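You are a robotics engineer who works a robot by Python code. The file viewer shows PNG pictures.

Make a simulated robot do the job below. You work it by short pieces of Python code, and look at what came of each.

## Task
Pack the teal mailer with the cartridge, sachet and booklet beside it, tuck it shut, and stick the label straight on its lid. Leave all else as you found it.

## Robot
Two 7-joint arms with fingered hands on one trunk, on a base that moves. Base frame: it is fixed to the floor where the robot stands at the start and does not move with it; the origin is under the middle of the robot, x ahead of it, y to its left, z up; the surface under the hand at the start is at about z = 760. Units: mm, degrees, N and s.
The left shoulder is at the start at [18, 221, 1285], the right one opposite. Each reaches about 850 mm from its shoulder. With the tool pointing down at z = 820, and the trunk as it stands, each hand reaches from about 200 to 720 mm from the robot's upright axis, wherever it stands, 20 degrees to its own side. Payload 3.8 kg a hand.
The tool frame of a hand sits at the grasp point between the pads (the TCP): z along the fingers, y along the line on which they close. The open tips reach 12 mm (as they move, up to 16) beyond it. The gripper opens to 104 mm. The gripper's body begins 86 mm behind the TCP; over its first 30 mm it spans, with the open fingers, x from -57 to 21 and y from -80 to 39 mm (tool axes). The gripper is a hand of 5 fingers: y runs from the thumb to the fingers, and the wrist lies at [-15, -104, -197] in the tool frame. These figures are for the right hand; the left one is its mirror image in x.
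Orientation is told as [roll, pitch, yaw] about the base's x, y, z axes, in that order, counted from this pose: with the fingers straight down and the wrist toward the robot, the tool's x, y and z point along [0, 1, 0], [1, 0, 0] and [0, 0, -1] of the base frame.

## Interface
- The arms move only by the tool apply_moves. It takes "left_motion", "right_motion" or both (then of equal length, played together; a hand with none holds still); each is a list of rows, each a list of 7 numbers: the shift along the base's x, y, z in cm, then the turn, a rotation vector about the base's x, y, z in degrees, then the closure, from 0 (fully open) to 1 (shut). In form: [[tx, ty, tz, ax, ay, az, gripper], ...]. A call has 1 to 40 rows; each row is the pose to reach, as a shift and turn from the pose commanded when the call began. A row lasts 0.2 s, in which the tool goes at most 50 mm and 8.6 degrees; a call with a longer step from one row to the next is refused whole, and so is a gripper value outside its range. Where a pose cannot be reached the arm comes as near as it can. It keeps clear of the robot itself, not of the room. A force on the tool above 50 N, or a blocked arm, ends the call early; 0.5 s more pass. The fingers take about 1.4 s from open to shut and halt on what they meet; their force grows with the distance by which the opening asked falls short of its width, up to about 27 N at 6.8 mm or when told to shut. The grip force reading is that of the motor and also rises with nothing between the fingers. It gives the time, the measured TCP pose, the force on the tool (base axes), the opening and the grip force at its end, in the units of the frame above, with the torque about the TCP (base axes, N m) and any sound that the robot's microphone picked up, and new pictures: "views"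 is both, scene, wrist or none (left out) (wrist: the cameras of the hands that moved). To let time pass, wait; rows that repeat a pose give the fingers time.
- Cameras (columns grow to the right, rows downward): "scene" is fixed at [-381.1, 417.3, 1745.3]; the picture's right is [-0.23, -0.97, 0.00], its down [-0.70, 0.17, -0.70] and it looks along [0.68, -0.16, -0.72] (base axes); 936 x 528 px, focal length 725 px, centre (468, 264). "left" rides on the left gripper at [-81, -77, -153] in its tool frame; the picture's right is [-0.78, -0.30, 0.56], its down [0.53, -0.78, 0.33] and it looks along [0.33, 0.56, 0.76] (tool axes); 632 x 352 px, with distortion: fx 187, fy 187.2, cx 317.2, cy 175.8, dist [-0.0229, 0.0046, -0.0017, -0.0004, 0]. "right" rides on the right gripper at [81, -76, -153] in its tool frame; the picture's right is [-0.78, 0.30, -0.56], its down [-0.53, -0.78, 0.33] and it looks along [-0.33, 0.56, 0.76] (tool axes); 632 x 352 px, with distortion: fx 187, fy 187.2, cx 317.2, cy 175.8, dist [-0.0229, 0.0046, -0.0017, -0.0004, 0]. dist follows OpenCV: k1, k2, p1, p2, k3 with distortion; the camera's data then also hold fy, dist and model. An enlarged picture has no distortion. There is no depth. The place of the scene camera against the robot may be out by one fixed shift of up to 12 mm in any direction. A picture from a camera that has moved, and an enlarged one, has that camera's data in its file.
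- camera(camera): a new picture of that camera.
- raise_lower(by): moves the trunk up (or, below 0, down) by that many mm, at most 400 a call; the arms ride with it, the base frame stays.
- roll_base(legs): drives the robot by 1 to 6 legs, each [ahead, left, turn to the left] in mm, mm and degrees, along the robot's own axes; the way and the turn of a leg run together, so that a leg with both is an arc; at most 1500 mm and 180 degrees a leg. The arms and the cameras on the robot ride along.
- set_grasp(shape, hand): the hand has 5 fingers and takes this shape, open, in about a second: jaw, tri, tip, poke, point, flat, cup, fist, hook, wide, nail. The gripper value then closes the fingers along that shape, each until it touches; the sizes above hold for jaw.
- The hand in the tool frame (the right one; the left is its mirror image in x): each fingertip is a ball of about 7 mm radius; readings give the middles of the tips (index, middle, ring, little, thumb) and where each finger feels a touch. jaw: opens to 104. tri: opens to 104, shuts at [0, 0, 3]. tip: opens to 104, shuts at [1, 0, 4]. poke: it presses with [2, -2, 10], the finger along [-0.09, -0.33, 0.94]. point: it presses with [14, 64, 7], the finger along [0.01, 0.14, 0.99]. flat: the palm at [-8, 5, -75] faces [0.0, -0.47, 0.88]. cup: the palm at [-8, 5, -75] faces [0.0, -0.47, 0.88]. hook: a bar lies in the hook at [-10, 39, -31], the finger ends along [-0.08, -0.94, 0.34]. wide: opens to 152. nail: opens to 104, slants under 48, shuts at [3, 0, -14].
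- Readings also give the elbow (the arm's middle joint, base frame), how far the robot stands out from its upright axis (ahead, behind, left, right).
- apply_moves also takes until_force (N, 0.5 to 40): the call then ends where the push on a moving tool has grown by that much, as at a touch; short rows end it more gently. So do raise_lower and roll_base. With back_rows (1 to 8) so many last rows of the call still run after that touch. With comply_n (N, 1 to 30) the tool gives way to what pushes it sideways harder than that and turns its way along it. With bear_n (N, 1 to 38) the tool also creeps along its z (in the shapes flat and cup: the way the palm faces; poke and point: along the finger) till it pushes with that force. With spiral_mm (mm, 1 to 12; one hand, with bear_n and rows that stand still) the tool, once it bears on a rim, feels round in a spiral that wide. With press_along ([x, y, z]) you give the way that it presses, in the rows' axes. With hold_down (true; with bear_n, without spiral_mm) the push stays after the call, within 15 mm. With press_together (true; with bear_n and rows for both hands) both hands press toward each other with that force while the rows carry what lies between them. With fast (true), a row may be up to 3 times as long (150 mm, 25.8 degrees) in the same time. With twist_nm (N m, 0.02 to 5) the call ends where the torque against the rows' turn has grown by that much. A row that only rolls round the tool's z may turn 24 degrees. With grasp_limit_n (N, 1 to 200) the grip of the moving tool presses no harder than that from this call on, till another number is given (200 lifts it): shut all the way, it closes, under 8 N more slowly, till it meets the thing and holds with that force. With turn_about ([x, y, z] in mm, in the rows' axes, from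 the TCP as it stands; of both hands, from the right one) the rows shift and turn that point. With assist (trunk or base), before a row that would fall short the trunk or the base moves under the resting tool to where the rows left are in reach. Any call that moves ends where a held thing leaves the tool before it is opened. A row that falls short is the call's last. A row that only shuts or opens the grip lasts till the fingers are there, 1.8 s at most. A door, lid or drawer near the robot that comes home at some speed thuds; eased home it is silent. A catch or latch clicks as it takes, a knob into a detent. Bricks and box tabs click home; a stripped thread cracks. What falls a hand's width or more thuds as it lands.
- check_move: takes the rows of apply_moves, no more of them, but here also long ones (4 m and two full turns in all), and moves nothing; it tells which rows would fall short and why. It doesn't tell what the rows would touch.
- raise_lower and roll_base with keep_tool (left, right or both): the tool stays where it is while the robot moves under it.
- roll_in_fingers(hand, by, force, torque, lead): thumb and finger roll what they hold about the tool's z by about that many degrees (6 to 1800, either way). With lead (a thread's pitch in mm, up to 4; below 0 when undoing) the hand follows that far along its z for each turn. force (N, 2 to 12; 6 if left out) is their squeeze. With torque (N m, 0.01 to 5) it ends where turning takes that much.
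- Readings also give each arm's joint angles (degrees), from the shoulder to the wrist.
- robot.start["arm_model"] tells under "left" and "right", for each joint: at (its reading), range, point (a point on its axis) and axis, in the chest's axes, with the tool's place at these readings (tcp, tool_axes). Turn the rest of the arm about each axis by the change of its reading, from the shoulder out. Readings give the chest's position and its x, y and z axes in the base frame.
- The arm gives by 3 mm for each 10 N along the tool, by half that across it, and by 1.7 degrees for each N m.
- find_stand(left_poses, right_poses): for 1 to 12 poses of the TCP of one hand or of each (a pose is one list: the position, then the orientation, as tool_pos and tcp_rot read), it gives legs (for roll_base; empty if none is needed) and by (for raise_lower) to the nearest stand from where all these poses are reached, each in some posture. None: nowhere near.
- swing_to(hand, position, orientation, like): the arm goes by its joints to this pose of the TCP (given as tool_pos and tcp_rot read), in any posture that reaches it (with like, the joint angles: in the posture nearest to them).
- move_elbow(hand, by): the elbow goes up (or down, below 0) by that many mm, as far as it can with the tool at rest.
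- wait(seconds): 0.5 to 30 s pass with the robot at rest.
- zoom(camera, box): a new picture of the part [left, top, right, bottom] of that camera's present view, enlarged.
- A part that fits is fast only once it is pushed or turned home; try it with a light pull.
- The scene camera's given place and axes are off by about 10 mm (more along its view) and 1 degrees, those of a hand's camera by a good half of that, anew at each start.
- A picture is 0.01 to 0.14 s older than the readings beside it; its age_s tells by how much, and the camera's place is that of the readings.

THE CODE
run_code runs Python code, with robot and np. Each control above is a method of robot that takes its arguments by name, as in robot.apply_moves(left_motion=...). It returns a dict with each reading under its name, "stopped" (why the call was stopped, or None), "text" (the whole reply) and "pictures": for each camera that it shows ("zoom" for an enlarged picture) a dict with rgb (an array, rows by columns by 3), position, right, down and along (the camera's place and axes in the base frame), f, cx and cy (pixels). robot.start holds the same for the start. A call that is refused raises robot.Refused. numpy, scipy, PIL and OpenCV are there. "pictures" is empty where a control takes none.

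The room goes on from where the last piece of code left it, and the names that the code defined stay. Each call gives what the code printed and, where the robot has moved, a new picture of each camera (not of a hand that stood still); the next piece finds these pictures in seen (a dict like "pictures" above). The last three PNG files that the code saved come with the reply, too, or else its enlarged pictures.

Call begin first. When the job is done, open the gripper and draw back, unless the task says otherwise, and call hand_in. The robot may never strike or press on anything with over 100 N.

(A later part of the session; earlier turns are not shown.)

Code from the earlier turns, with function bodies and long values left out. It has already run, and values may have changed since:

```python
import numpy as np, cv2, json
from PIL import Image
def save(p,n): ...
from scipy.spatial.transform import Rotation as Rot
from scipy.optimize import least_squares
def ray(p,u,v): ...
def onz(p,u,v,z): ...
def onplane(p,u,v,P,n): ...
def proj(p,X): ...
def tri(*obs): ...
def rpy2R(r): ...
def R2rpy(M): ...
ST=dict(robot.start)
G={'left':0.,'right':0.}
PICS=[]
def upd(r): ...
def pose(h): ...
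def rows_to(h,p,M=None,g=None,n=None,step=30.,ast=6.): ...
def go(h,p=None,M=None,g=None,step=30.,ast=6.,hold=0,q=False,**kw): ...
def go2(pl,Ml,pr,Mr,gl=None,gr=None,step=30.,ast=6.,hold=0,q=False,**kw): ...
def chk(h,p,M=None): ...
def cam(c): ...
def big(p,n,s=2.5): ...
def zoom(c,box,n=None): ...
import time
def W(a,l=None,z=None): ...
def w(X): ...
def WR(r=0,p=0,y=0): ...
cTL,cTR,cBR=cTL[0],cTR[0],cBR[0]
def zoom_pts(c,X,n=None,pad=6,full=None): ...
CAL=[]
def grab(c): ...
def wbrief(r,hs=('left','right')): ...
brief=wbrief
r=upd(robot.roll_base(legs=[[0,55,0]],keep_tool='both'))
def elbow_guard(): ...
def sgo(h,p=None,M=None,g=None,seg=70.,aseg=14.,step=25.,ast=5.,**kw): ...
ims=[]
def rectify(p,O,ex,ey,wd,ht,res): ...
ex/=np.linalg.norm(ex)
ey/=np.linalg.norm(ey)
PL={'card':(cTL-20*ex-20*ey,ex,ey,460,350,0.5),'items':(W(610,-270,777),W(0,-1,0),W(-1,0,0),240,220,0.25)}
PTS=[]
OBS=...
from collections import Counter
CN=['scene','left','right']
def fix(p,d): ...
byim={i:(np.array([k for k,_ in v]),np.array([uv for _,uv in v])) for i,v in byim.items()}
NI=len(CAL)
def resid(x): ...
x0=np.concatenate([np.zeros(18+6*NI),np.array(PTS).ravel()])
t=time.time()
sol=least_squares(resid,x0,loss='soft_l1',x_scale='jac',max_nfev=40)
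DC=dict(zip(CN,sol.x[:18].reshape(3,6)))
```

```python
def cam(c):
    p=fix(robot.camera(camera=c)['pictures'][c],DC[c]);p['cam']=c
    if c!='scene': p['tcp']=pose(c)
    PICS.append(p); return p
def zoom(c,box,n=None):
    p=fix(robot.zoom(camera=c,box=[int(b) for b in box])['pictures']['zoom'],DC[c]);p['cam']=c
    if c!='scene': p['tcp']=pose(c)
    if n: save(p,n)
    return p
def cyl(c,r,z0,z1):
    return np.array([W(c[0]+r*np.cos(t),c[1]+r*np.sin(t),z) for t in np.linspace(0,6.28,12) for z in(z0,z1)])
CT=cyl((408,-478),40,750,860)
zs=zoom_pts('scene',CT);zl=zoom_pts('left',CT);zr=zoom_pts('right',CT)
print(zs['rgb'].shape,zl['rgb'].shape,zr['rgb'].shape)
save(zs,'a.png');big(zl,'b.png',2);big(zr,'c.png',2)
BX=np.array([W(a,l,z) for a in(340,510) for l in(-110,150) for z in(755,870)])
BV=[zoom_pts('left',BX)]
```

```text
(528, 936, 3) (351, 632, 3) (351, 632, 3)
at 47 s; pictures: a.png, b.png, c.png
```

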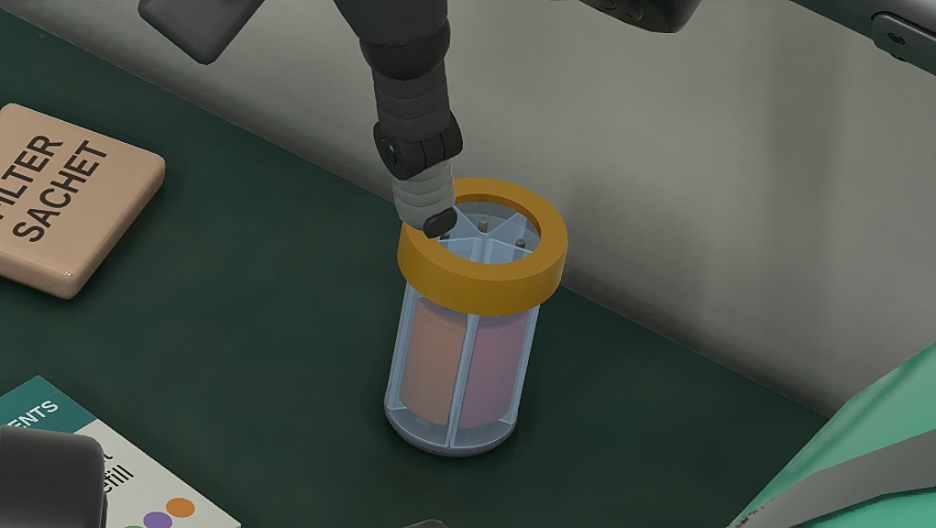

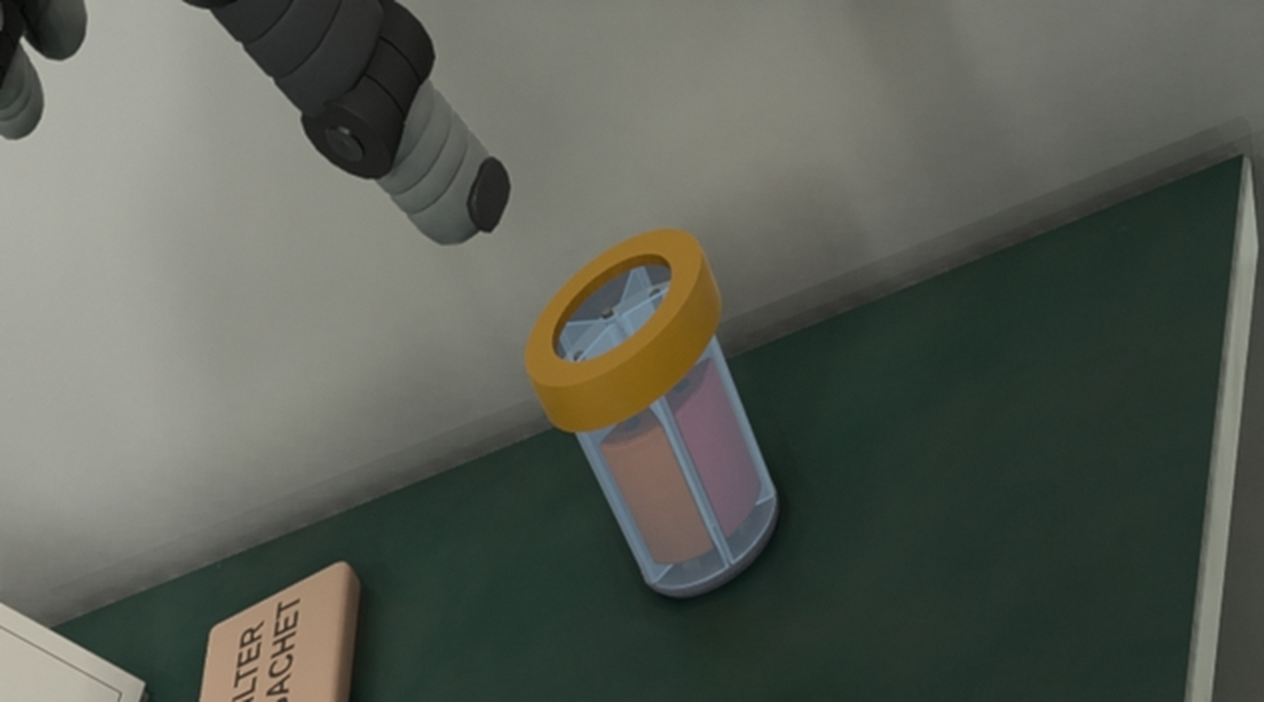

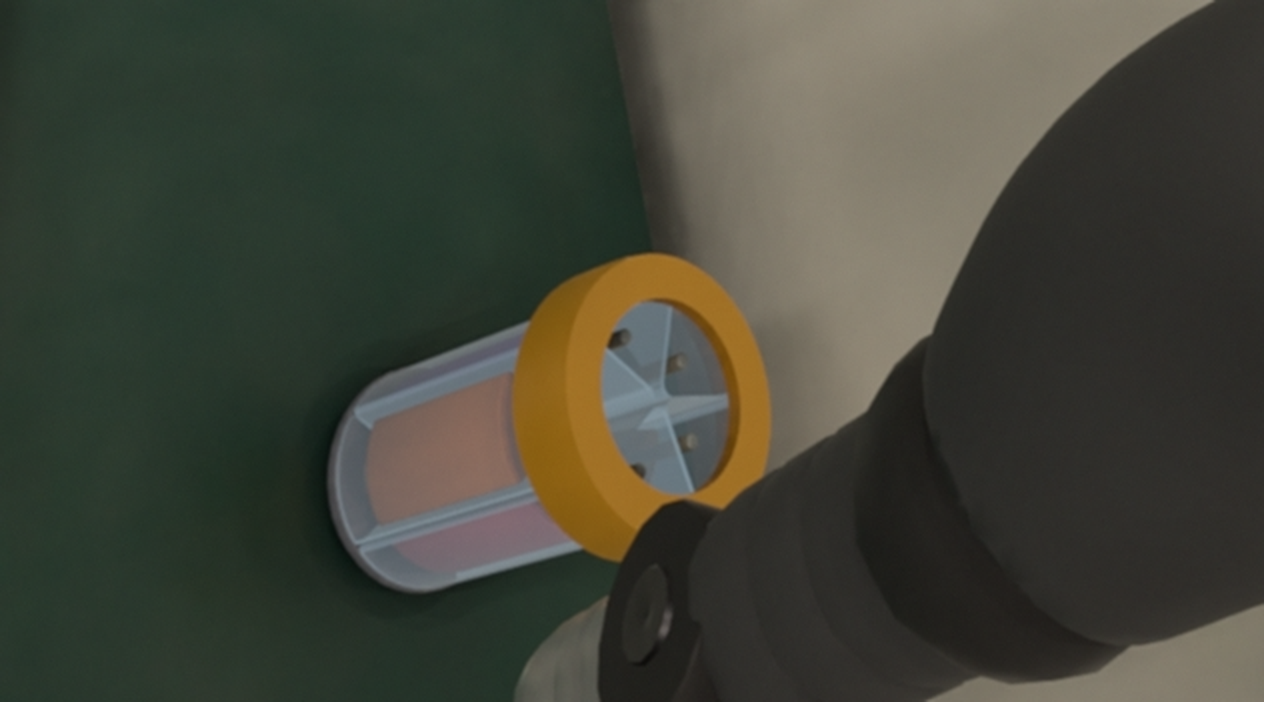

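```python
X,e=tri((zs,483,229),(zl,613/2,308/2),(zr,665/2,397/2));print('cart top',w(X),e)
for p,uv in((zs,(568,236)),(zs,(487,280)),(zr,(650/2,253/2)),(zr,(567/2,385/2)),(zl,(680/2,229/2)),(zl,(540/2,380/2))):
    print(np.linalg.norm(onz(p,*uv,X[2])-X).round(1),end=' ')
print()
for z in (755,760,765): print(z,w(onz(zs,450,457,z)),w(onz(zr,330/2,480/2,z)),w(onz(zl,735/2,582/2,z)))
sgo('left',W(330,90,980),WR(0,0,-20));robot.wait(seconds=.5);BV.append(zoom_pts('left',BX))
sgo('left',W(360,230,1000),WR(0,0,0));robot.wait(seconds=.5);BV.append(zoom_pts('left',BX))
sgo('left',W(330,290,1020),WR(0,0,10));robot.wait(seconds=.5);BV.append(zoom_pts('left',BX))
sgo('right',W(400,-260,1000),WR(0,0,0));robot.wait(seconds=.5);BV.append(zoom_pts('right',BX))
BV.append(zoom_pts('scene',BX))
big(BV[2],'a.png',2);big(BV[4],'b.png',2);save(BV[5],'c.png')
```

```text
cart top [ 396.3 -452.7  842. ] [1.6, 1.5, 2.9]
26.1 22.1 24.6 24.3 25.1 21.6 
755 [ 390.9 -452.9  755. ] [ 402.3 -444.6  755. ] [ 395.7 -453.6  755. ]
760 [ 388.6 -447.7  760. ] [ 401.9 -441.1  760. ] [ 393.1 -447.6  760. ]
765 [ 386.3 -442.6  765. ] [ 401.5 -437.7  765. ] [ 390.4 -441.6  765. ]
t=50.0 stopped=None out=[520.0, 377.0, 433.0, 474.0]
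 left W p=[330.8  90.7 980.7] rot=[ -0.2  -0.1 -20.3] F=[-0.4 -0.1  0.3] T=[0.02 0.02 0.01] open=103.8 gf=0.2 elb=[  28.  389. 1128.]
t=53.1 stopped=None out=[520.0, 377.0, 496.0, 474.0]
 left W p=[359.5 232.  999.5] rot=[-0.   0.1  0.1] F=[-0.5 -0.1 -0.5] T=[-0.    0.01  0.02] open=103.8 gf=0.0 elb=[  -5.  443. 1158.]
t=54.7 stopped=None out=[520.0, 377.0, 529.0, 474.0]
 left W p=[ 329.2  288.2 1018.7] rot=[ 0.3  0.3 10.1] F=[ 0.7 -0.4  0.1] T=[-0.01  0.02  0.  ] open=103.8 gf=0.1 elb=[ -42.  475. 1195.]
t=58.4 stopped=None out=[513.0, 377.0, 528.0, 437.0]
 right W p=[ 400.4 -258.4 1001.4] rot=[ 0.1  0.  -0. ] F=[-0.6  0.6  0.2] T=[ 0.04 -0.02 -0.03] open=103.9 gf=0.0 elb=[ -19. -344. 1123.]
at 59 s; pictures: scene, right, left, a.png, b.png, c.png
```

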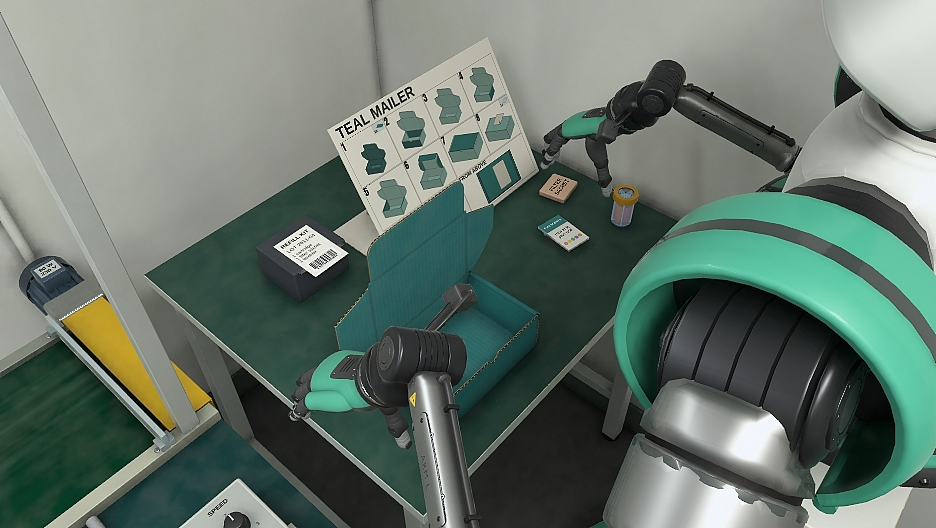

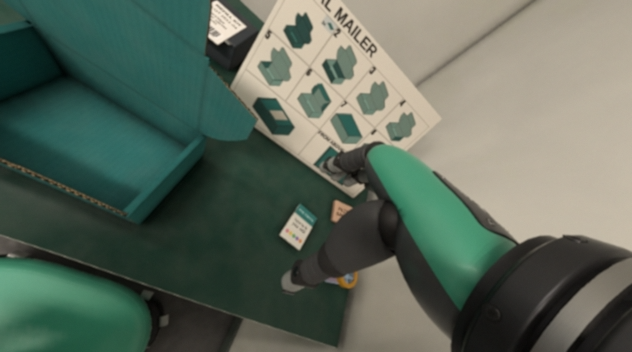

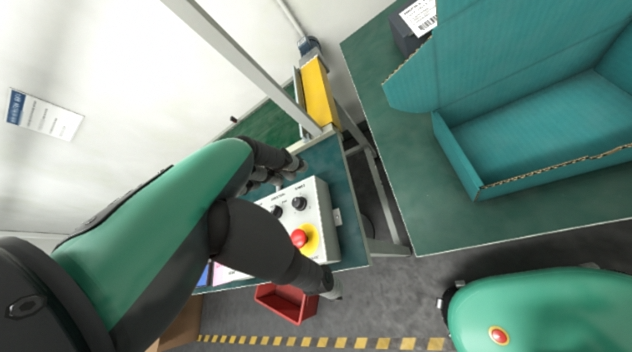

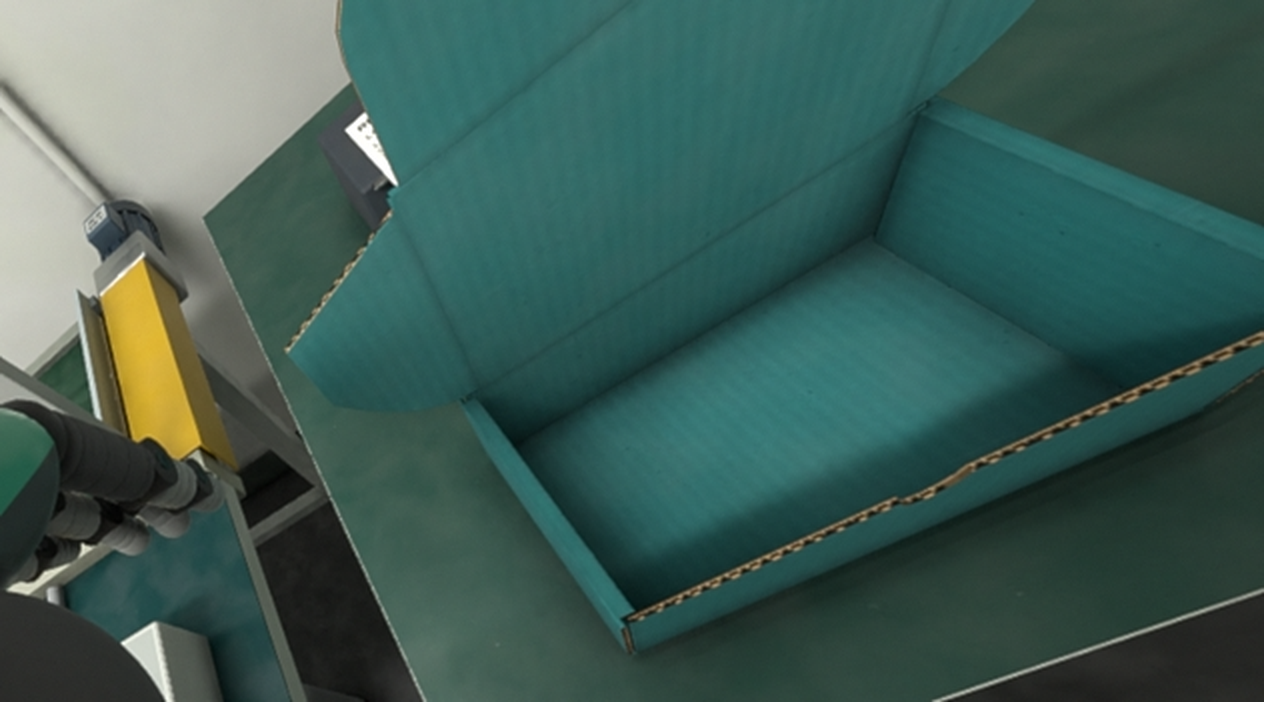

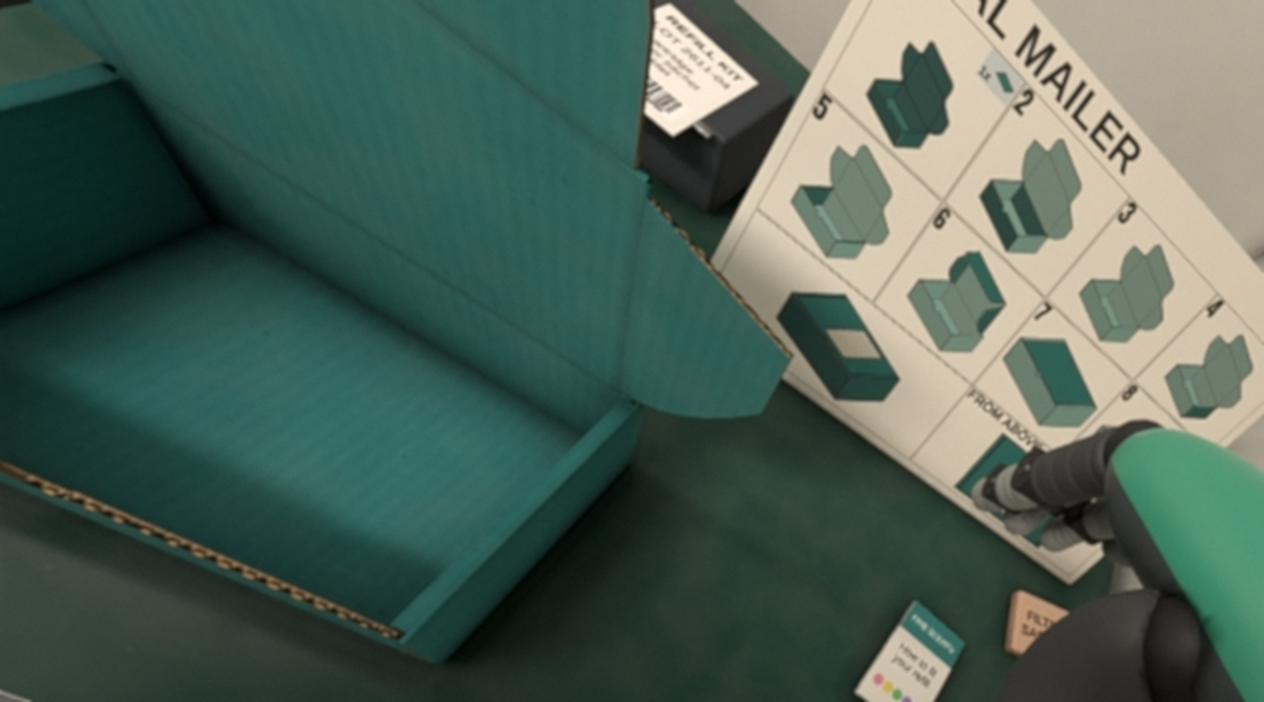

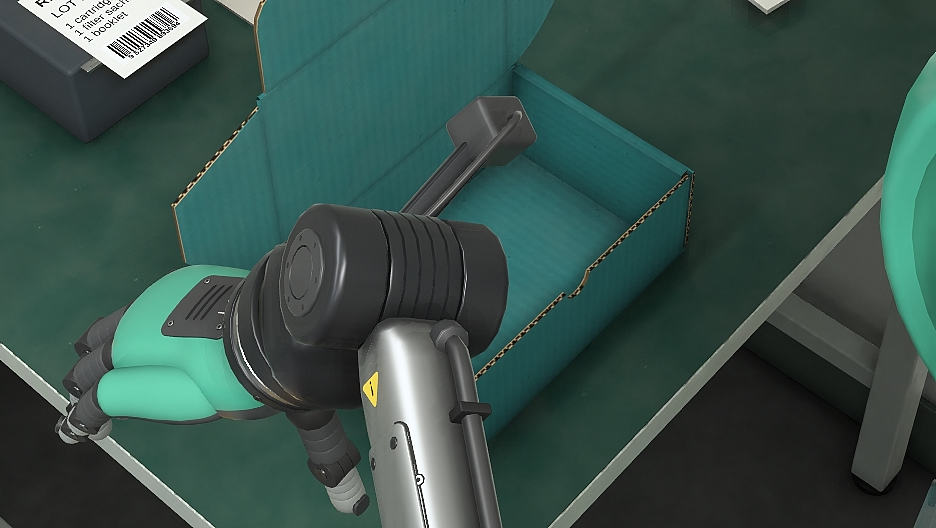

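```python
upd(robot.move_elbow(hand='left',by=-70))
sgo('left',W(300,380,950),WR(0,0,0));robot.wait(seconds=.5)
BX2=np.array([W(a,l,z) for a in(340,510) for l in(-110,150) for z in(755,870)]+[W(490,l,z) for l in(-170,210) for z in(960,1070)])
s1=zoom('scene',[330,290,560,440],'a.png');s2=zoom('scene',[320,170,560,370],'b.png')
l1=zoom_pts('left',BX2);big(l1,'c.png',2)
```

```text
t=62.2 stopped=None out=[513.0, 377.0, 470.0, 437.0]
 left W p=[302.8 380.3 952.8] rot=[ 0.5  0.2 -0.3] F=[ 0.1 -0.1  0.3] T=[ 0.01  0.01 -0.01] open=103.8 gf=0.1 elb=[-129.  425. 1170.]
at 63 s; pictures: scene, left, a.png, b.png, c.png
```

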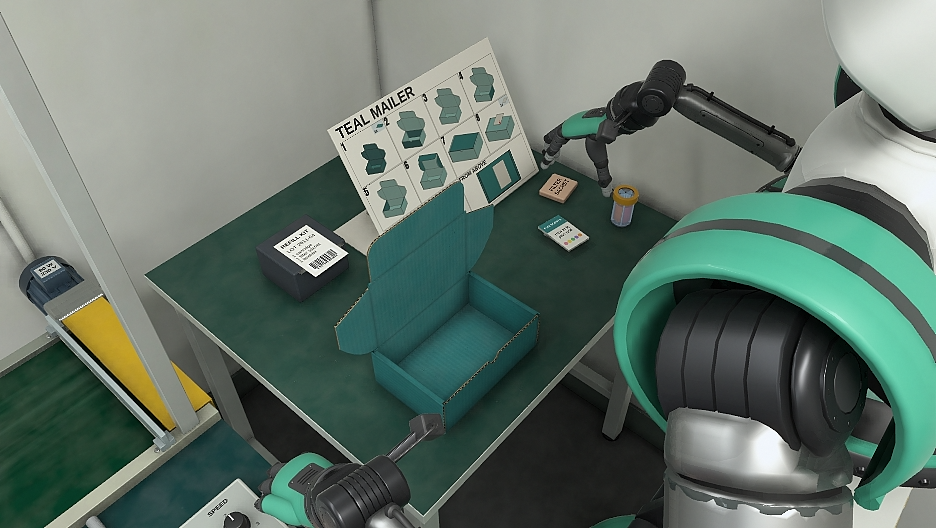

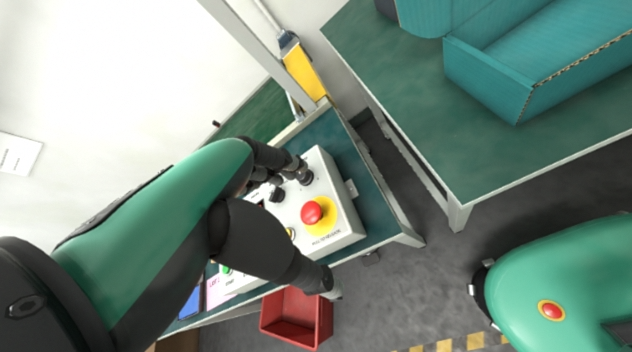

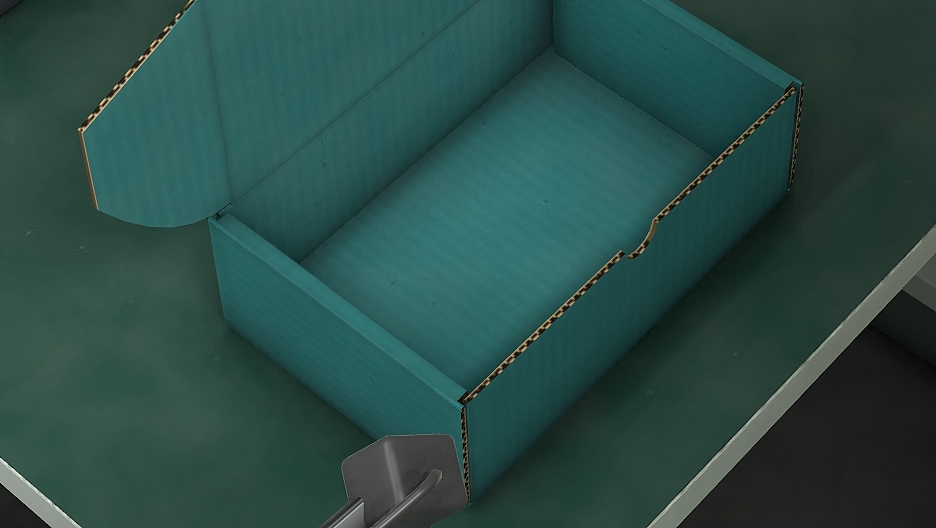

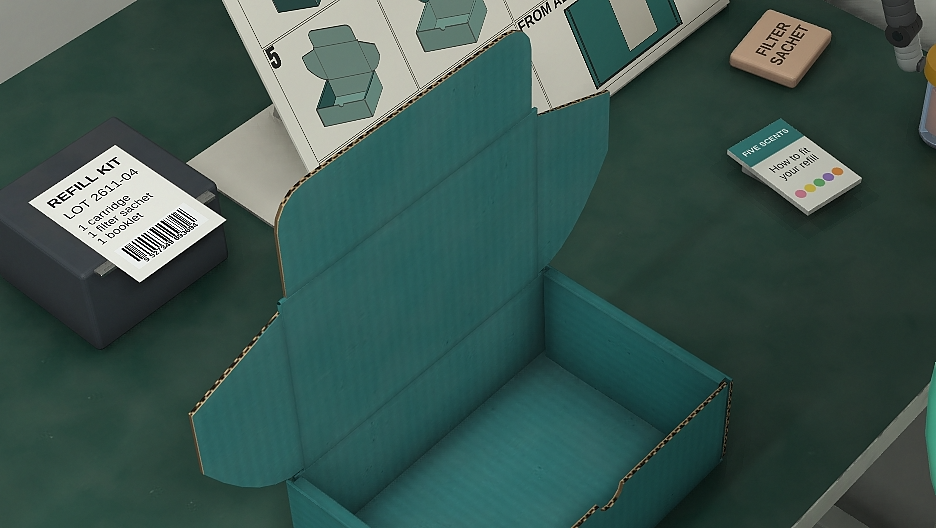

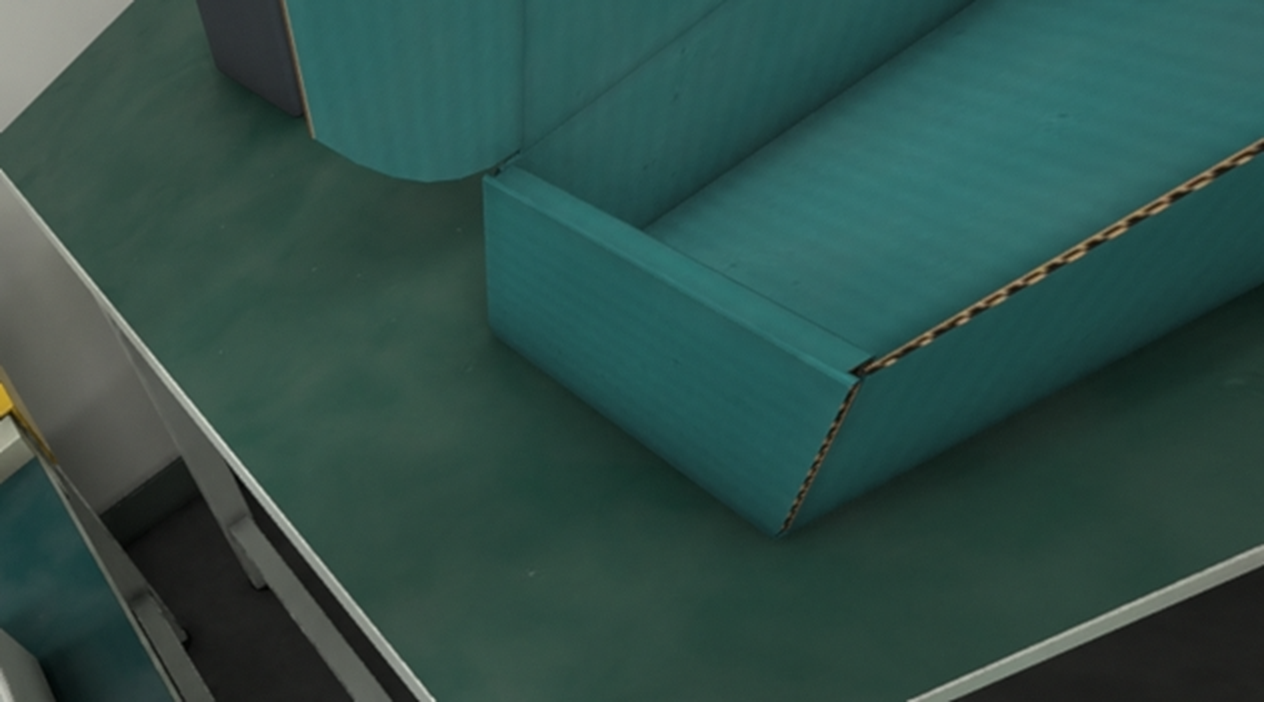

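```python
bl,br=BV[2],BV[4]
def T(n,*o):
    X,e=tri(*o);print(n,w(X),e);return w(X)
T('FL top',(s1,462,405),(l1,857/2,379/2),(bl,624/2,622/2))
T('FL bot',(s1,469,505),(l1,780/2,537/2),(bl,630/2,655/2))
T('BL top',(s1,209,220),(l1,484/2,177/2),(bl,461/2,402/2))
T('BL bot',(s1,224,319),(l1,490/2,330/2))
T('FR top',(s1,803,84),(br,400/2,648/2))
T('FR bot',(s1,791,192),(br,441/2,662/2))
T('BR top',(s2,549,266),(bl,936/2,97/2),(br,639/2,406/2))
T('BR in floor',(s1,553,49),(bl,874/2,236/2))
T('L ear tip',(s1,81,130),(bl,288/2,350/2))
T('L ear low',(s1,97,209),(bl,335/2,406/2),(l1,313/2,137/2))
T('R ear tip',(s2,609,92),(br,791/2,354/2))
T('R ear low',(s2,607,150),(br,762/2,413/2))
T('lid TL',(s2,280,300),(bl,388/2,193/2))
T('lid TR',(s2,537,108),(br,649/2,175/2))
T('lid TL crease',(s2,285,318),(bl,405/2,220/2))
T('notch',(s1,655,221),(bl,968/2,466/2));T('notch',(s1,622,252),(bl,897/2,499/2))
T('label FR',(s2,225,221),(br,673/2,135/2))
T('label BR',(s2,116,145),(br,757/2,82/2))
T('label BL',(s2,29,202),(br,669/2,4/2),(bl,346/2,128/2))
for uv in [(225,221),(116,145),(29,202),(140,282)]: print(w(onz(s2,*uv,820)))
for uv in [(300,183),(515,31),(531,45),(276,225)]: print(w(onplane(s2,*uv,W(490,0,0),W(1,0,0))))
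```

```text
FL top [346.9 131.5 845.2] [3.3, 1.6, 1.7]
FL bot [344.7 133.5 770.9] [2.7, 1.2, 1.5]
BL top [498.6 129.7 842.4] [2.3, 1.6, 2.1]
BL bot [509.9 123.  750.7] [1.2, 1.2]
FR top [341.6 -99.8 843.7] [1.4, 1.4]
FR bot [344.3 -98.9 762.7] [1.1, 1.1]
BR top [ 490.2 -102.9  845.3] [2.1, 2.1, 0.1]
BR in floor [460.1 -61.7 818. ] [2.0, 2.0]
L ear tip [502.4 185.6 953.9] [0.5, 0.5]
L ear low [498.7 186.2 906.7] [2.0, 2.1, 1.7]
R ear tip [ 490.7 -159.   957.6] [0.6, 0.6]
R ear low [ 491.6 -160.3  906. ] [0.0, 0.0]
lid TL [501.8 115.  986.2] [0.0, 0.0]
lid TR [492.1 -90.6 990.2] [0.5, 0.5]
lid TL crease [501.6 113.5 970.4] [0.0, 0.0]
notch [343.1   8.9 851.2] [2.2, 2.2]
notch [343.9  30.5 849.8] [2.4, 2.4]
label FR [690.3   0.7 839.8] [0.7, 0.7]
label BR [801.6  -1.5 842.8] [0.9, 0.9]
label BL [802.9  73.2 842.6] [1.3, 0.8, 1.9]
[705.8 -11.2 820. ]
[822.  -15.1 820. ]
[824.4  62.5 820. ]
[707.6  64.9 820. ]
[ 490.   100.3 1070.3]
[ 490.   -69.7 1062.7]
[ 490.   -83.5 1043.7]
[ 490.   119.8 1054.9]
at 63 s; pictures: none, as the robot has not moved
```

```python
ob={(-1,1,1):[(s1,462,405),(l1,857/2,379/2),(bl,624/2,622/2)],(-1,1,0):[(s1,469,505),(l1,780/2,537/2),(bl,630/2,655/2)],
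(1,1,1):[(s1,209,220),(l1,484/2,177/2),(bl,461/2,402/2)],(1,1,0):[(s1,224,319),(l1,490/2,330/2)],
(-1,-1,1):[(s1,803,84),(br,400/2,648/2)],(-1,-1,0):[(s1,791,192),(br,441/2,662/2)],(1,-1,1):[(s2,549,266),(bl,936/2,97/2),(br,639/2,406/2)],(1,-1,0):[(br,632/2,466/2)]}
def boxpt(x,k):
    c,s=np.cos(np.radians(x[2])),np.sin(np.radians(x[2]));u,v=k[0]*x[3]/2,k[1]*x[4]/2
    return W(x[0]+c*u-s*v,x[1]+s*u+c*v,x[5+k[2]])
def rr(x):
    out=[]
    for k,os_ in ob.items():
        X=boxpt(x,k)
        for p,u,v in os_:
            o,d=ray(p,u,v);out+=list(np.cross(X-o,d))
    return out
so=least_squares(rr,[420,15,0,148,230,760,845]);print(so.x,np.std(so.fun))
so=least_squares(lambda x:rr(x)+[(x[5]-760)*5],[420,15,0,148,230,760,845]);print(so.x,np.std(so.fun))
```

```text
[419.8  14.6  -1.3 150.4 232.5 765.6 843.8] 1.411452876362252
[421.1  13.7  -1.4 151.3 231.6 760.2 841.9] 1.5925200268551505
at 63 s; pictures: none, as the robot has not moved
```

```python
ims=[]
def hz(h,pad=10):
    p,M=pose(h);X=np.array([p+M@np.array([x,y,z]) for x in(-60,60) for y in(-70,90) for z in(-130,15)])
    return zoom_pts('scene',X,pad=pad)
for sh in ['tri','tip','nail','poke','point','flat']:
    r=upd(robot.set_grasp(shape=sh,hand='right'));G['right']=0;print(sh,r['right_fingertips'],r['right_opening'])
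    a=hz('right')['rgb'][:,200:736]
    r=go('right',g=1,q=True,hold=1);print('   shut',r['right_fingertips'],r['right_opening'])
    b=hz('right')['rgb'][:,200:736];ims.append(cv2.resize(np.vstack([a,b]),None,fx=.6,fy=.6,interpolation=cv2.INTER_AREA))
Image.fromarray(np.hstack(ims)).save('a.png')
r=upd(robot.set_grasp(shape='tip',hand='right'));G['right']=0
```

```text
tri [[7.4, 57.8, 2.7], [-8.8, 59.2, 4.5], [-25.0, -6.8, -50.9], [-35.7, -9.2, -57.0], [0.6, -60.0, 1.6]] 102.2
   shut [[9.9, 0.6, 4.4], [-7.2, 2.1, 3.3], [-23.9, -6.7, -58.4], [-36.2, -7.7, -63.7], [0.2, -3.1, 2.1]] 0.0
tip [[1.0, 58.0, 2.5], [-9.5, -5.8, -45.9], [-24.4, -7.1, -55.5], [-35.7, -8.3, -61.5], [-0.5, -52.4, 4.2]] 97.6
   shut [[-0.8, 29.4, 4.1], [-8.7, -4.1, -47.3], [-24.0, -7.2, -55.5], [-35.7, -8.3, -61.5], [-0.4, -18.8, 3.6]] 33.9
nail [[0.0, 56.7, 2.2], [-8.7, -4.1, -47.3], [-24.0, -7.2, -55.5], [-35.7, -8.3, -61.5], [0.2, -57.8, 2.5]] 91.8
   shut [[4.2, 2.4, -13.7], [-9.2, -4.4, -50.0], [-24.9, -7.1, -56.8], [-35.8, -7.9, -64.0], [3.1, -5.8, -15.5]] 0.1
poke [[1.9, 4.3, 3.9], [-9.0, -3.5, -42.8], [-25.4, -7.2, -48.8], [-37.5, -8.4, -56.6], [11.1, -0.3, -38.2]] 0.1
   shut [[2.3, -0.1, 2.7], [-8.9, -4.1, -47.0], [-24.7, -6.6, -55.3], [-37.1, -7.9, -61.4], [6.0, -2.9, -42.0]] 0.1
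point [[14.3, 65.9, -2.0], [-9.5, -8.5, -52.4], [-25.0, -10.2, -57.4], [-36.6, -10.4, -62.1], [19.3, 33.1, -26.0]] 0.1
   shut [[14.1, 62.9, -0.3], [-9.7, -6.8, -57.8], [-24.7, -8.8, -62.0], [-37.1, -9.6, -67.1], [16.9, 30.4, -27.1]] 0.1
flat [[12.6, 93.7, -20.7], [-11.0, 99.0, -12.3], [-32.2, 88.8, -16.7], [-56.3, 67.3, -27.8], [40.2, 55.4, -47.5]] 0.1
   shut [[12.1, 95.8, -25.0], [-11.1, 106.6, -19.4], [-32.5, 97.9, -23.6], [-55.3, 75.8, -36.1], [40.4, 56.4, -46.8]] 0.1
at 88 s; pictures: scene, right, a.png
```

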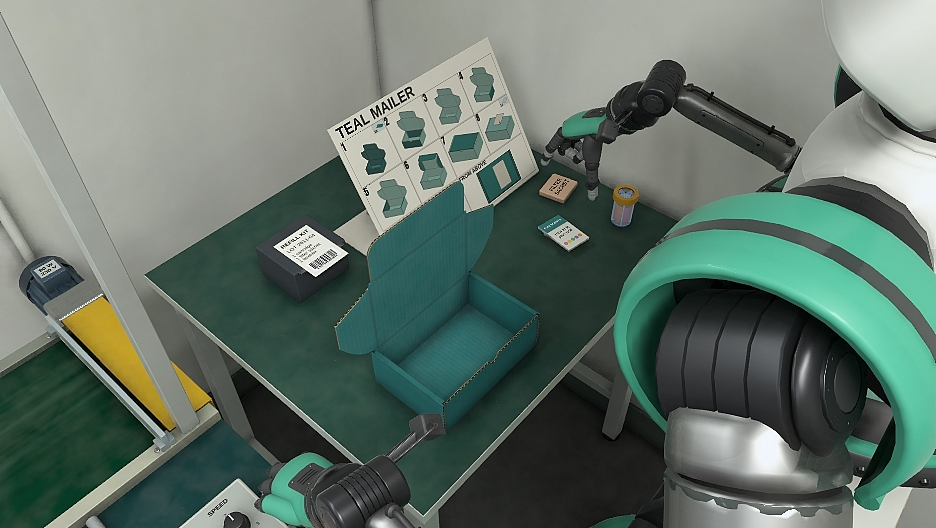

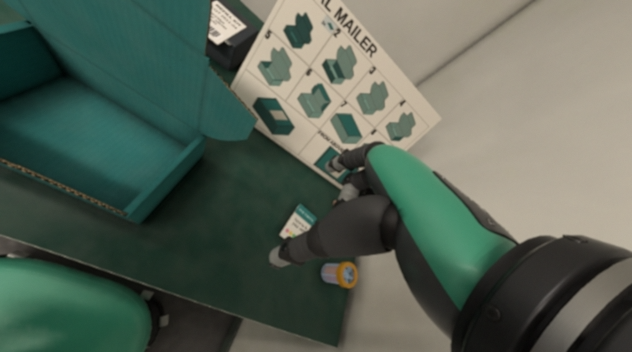

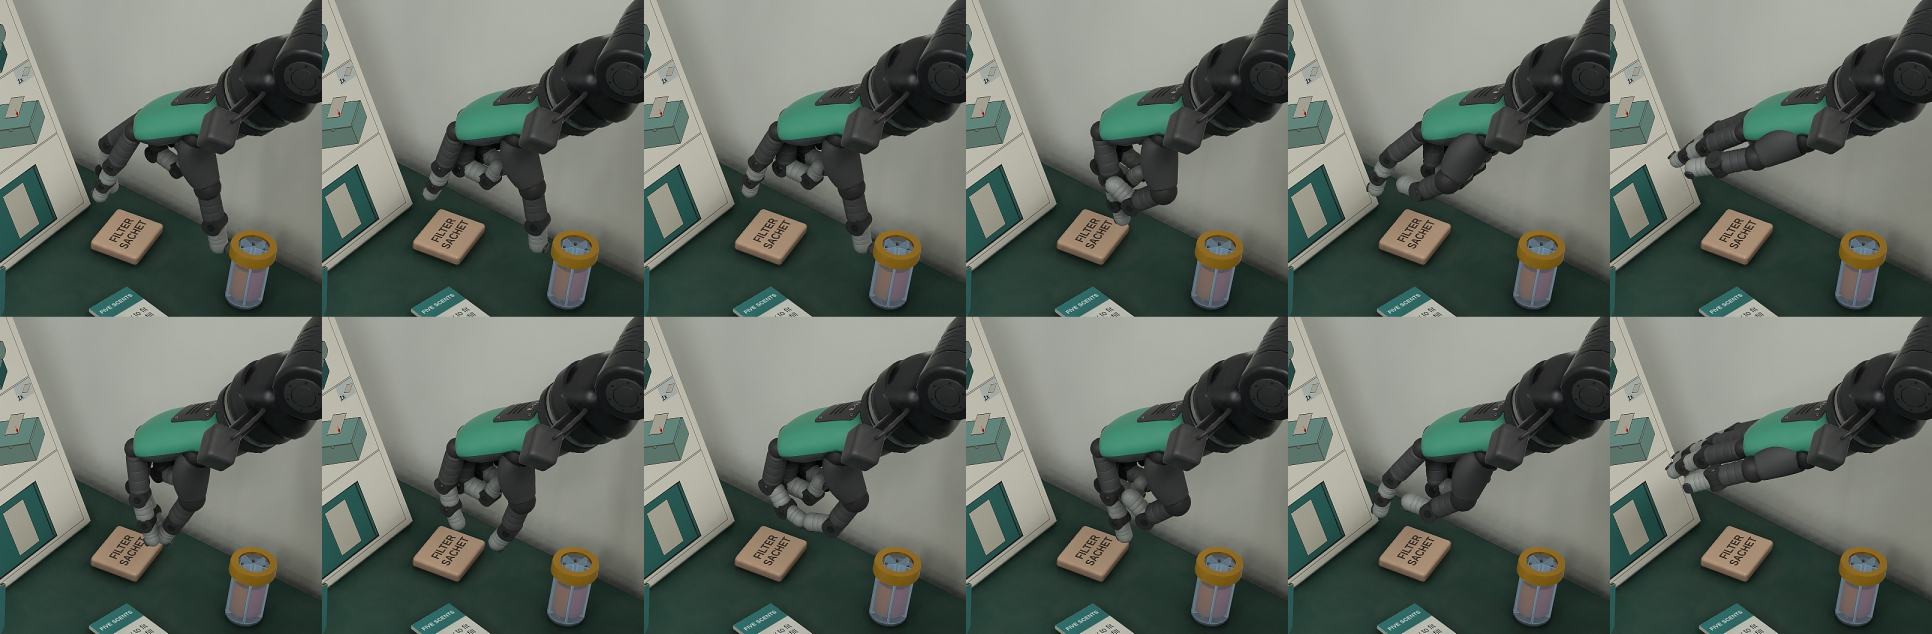

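```python
def tips(h):
    p,M=pose(h);return w(p+np.array(ST[h+'_fingertips'])@M.T)
def feel(h,d,dist,f=2.,step=1.,g=None,q=False,**kw):
    d=W(np.array(d,float)/np.linalg.norm(d));n=int(np.ceil(dist/step));assert n<=40
    g=G[h] if g is None else g
    rows=[list(d*dist*i/n/10)+[0,0,0,g] for i in range(1,n+1)]
    r=upd(robot.apply_moves(**{h+'_motion':rows},until_force=f,**kw))
    if not q: brief(r,(h,))
    return r
def meanF(h,s=0.6):
    r=upd(robot.wait(seconds=s));return w(r[h+'_mean force'])
def rel(h,d,**kw): return go(h,pose(h)[0]+W(d),**kw)
upd(robot.set_grasp(shape='poke',hand='right'))
sgo('right',W(400,-230,790),WR(0,0,-15))
r=feel('right',(0,0,-1),30);print(meanF('right'),tips('right')[0]);print([k for k in r])
rel('right',(0,0,110),q=True)
sgo('right',W(410,-99,872),WR(0,0,-15))
print(tips('right')[0])
```

```text
t=94.3 stopped=None out=[482.0, 377.0, 470.0, 364.0]
 right W p=[ 399.6 -229.8  790.8] rot=[  0.2   0.  -14.7] F=[-0.3 -0.6  0.2] T=[ 0.02 -0.   -0.01] open=0.0 gf=0.0 elb=[ -17. -250. 1088.]
t=99.3 stopped=stopped in row 23 (right hand): the force on the tool changed by as much as was asked; the commanded pose now lies on the row's line, as far along as the tool got out=[480.0, 377.0, 470.0, 364.0]
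 right W p=[ 398.8 -228.5  771.6] rot=[  0.2   0.  -14.7] F=[ 0.1 -0.1  1.9] T=[-0.03  0.01 -0.01] open=0.0 gf=0.1 elb=[ -12. -254. 1091.]
 right_touch: [[4.8, 3.6, 11.3], None, None, None, None]
[-0.6 -0.   2.3] [ 399.  -226.5  767.9]
['stopped', 'text', 'time', 'left_tool_pos', 'left_tcp_rot', 'left_wrist_force', 'left_torque', 'left_opening', 'left_grip_force', 'left_shape', 'left_fingertips', 'left_joint angles', 'left_elbow', 'right_tool_pos', 'right_tcp_rot', 'right_wrist_force', 'right_torque', 'right_opening', 'right_grip_force', 'right_shape', 'right_fingertips', 'right_touch', 'right_joint angles', 'right_elbow', "right joints allow a turn about the tool's z of", 'trunk travel left (down, up)', 'robot x, y, heading', 'stands out', 'chest position', 'chest axes', 'stops so far', 'stopped in row 23 (right hand)', 'pictures']
t=103.4 stopped=None out=[489.0, 377.0, 470.0, 364.0]
 right W p=[ 408.9 -100.8  869.5] rot=[ -0.1  -0.3 -14.8] F=[-0.1  0.4  0. ] T=[ 0.02 -0.03  0.01] open=0.0 gf=0.2 elb=[  12. -242. 1090.]
[409.2 -98.8 865.7]
at 103 s; pictures: scene, right
```

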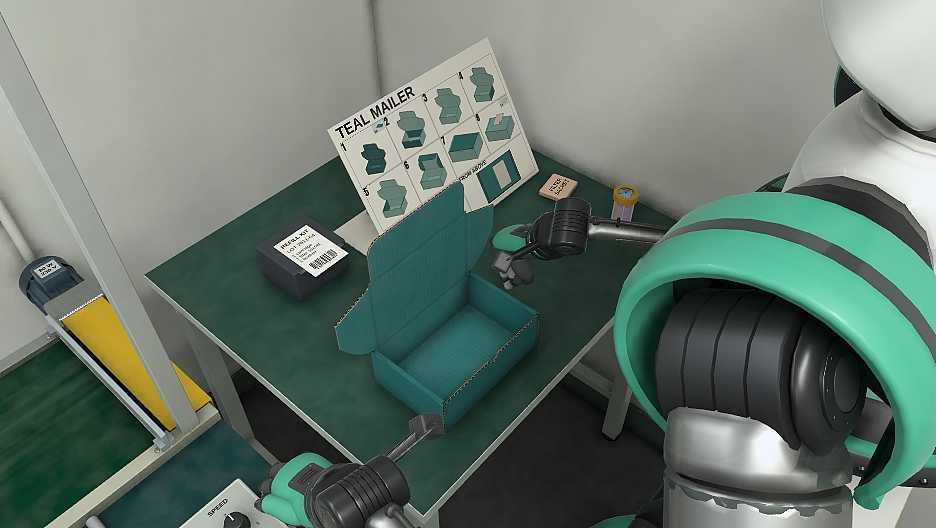

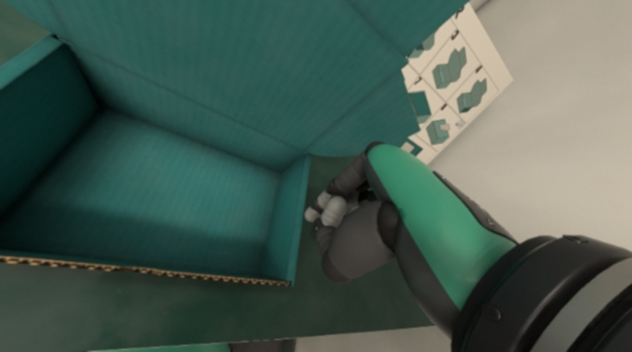

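```python
def touch(h,r):
    p,M=pose(h);return [None if t is None else w(p+M@np.array(t)) for t in r.get(h+'_touch',[])]
rel('right',(0,3,0),q=True)
r=feel('right',(0,0,-1),30,f=1.5);print(touch('right',r),tips('right')[0])
rel('right',(0,0,40),q=True)
sgo('right',W(378,-453,885),WR(0,0,-25))
sgo('right',W(378,-453,866),WR(0,0,-25));print(tips('right')[0])
zz=zoom_pts('right',CT,'a.png');zz2=zoom_pts('scene',CT,'b.png')
```

```text
t=109.4 stopped=stopped in row 24 (right hand): the force on the tool changed by as much as was asked; the commanded pose now lies on the row's line, as far along as the tool got out=[488.0, 377.0, 470.0, 364.0]
 right W p=[406.8 -94.9 851.7] rot=[ -0.1  -0.3 -14.8] F=[0.3 0.1 1.2] T=[-0.01 -0.02  0.  ] open=0.0 gf=0.1 elb=[  17. -247. 1091.]
 right_touch: [[-1.1, 1.4, 9.6], None, None, None, None]
[array([407.9, -96.4, 842.1]), None, None, None, None] [407.2 -92.9 847.9]
t=116.5 stopped=None out=[461.0, 377.0, 470.0, 547.0]
 right W p=[ 377.5 -455.1  886.2] rot=[ -0.1   0.2 -25. ] F=[ 0.5  0.2 -0.5] T=[ 0.01  0.01 -0.02] open=0.0 gf=0.1 elb=[ -39. -407. 1174.]
t=117.2 stopped=None out=[461.0, 377.0, 470.0, 543.0]
 right W p=[ 378.9 -453.3  866.1] rot=[ -0.2   0.2 -25. ] F=[ 0.1 -0.2 -0.1] T=[-0.01  0.01 -0.03] open=0.0 gf=0.0 elb=[ -37. -397. 1166.]
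[ 379.5 -451.4  862.3]
at 117 s; pictures: scene, right, a.png, b.png
```

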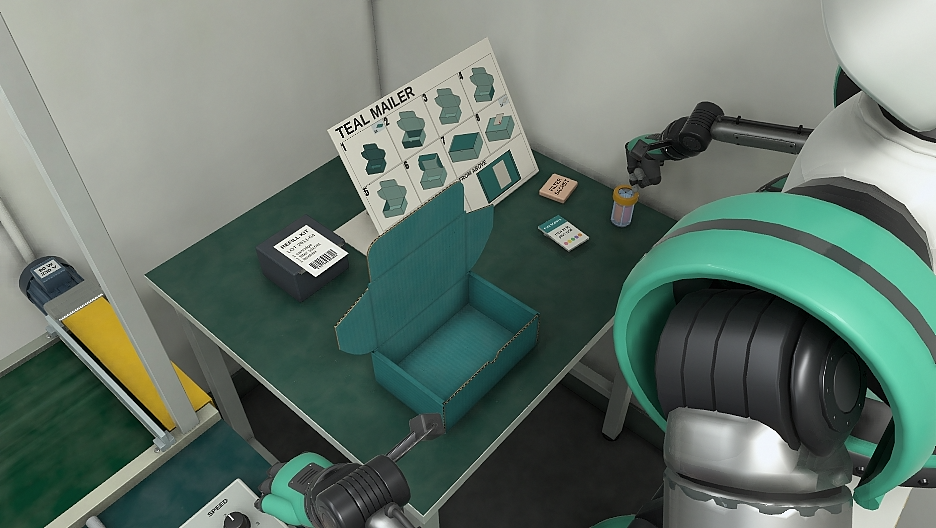

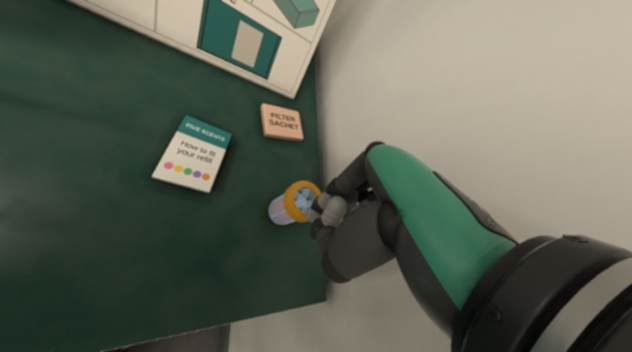

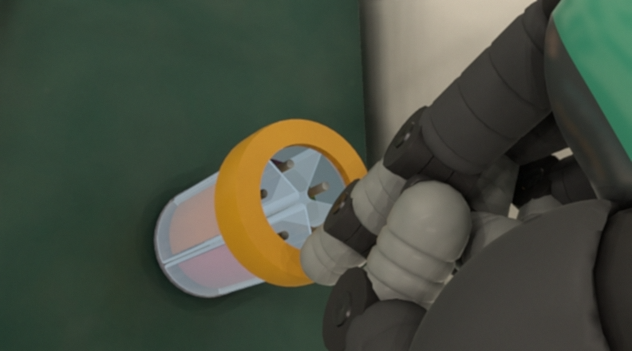

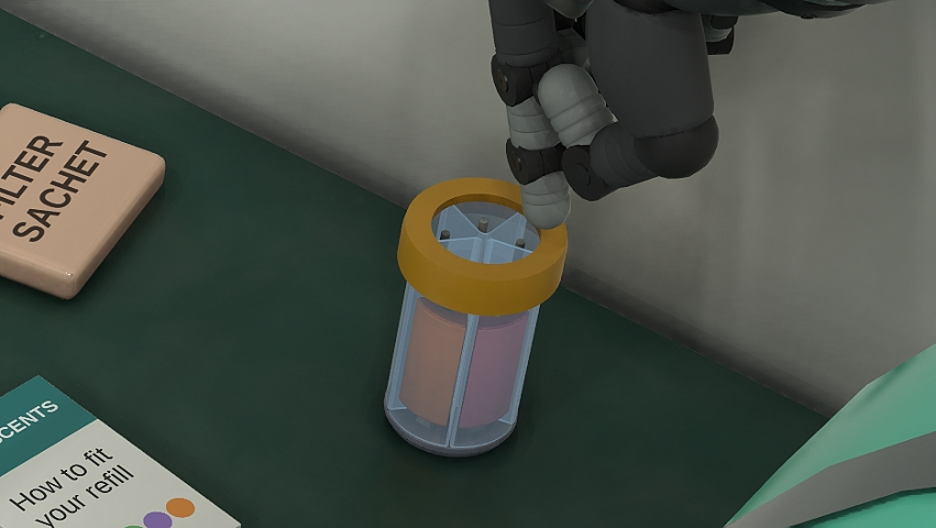

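```python
T('tip',(zz2,547,205),(zz,326,259));print(tips('right')[0])
T('cap c',(zz2,485,229),(zz,305,201))
print(proj(zz2,W(tips('right')[0])),proj(zz,W(tips('right')[0])))
def overlay(p,lines,n=None,s=2,col=(255,0,0)):
    im=cv2.resize(p['rgb'],None,fx=s,fy=s,interpolation=cv2.INTER_CUBIC)
    for Lw in lines:
        Lw=np.array(Lw,float)
        if len(Lw)==1:
            uv=proj(p,W(Lw))[0]*s;cv2.circle(im,tuple(int(x) for x in uv),4,col,1,cv2.LINE_AA);continue
        Lw=np.concatenate([np.linspace(a,b,8) for a,b in zip(Lw[:-1],Lw[1:])])
        uv=proj(p,W(Lw))*s;cv2.polylines(im,[(uv*16).astype(np.int32)],False,col,1,cv2.LINE_AA,4)
    if n: Image.fromarray(im).save(n)
    return im
def circ(c,r,z): return [(c[0]+r*np.cos(t),c[1]+r*np.sin(t),z) for t in np.linspace(0,2*np.pi,30)]
Ls=[circ((397,-453),25,840),circ((397,-453),20,760.5)]
overlay(zz,Ls,'a.png');overlay(zz2,Ls,'b.png',1.3)
```

```text
tip [ 374.2 -445.9  867.7] [0.4, 0.4]
[ 379.5 -451.4  862.3]
cap c [ 396.4 -457.9  839.1] [0.0, 0.0]
[[536.5 202.5]] [[332.8 243.6]]
at 117 s; pictures: a.png, b.png
```

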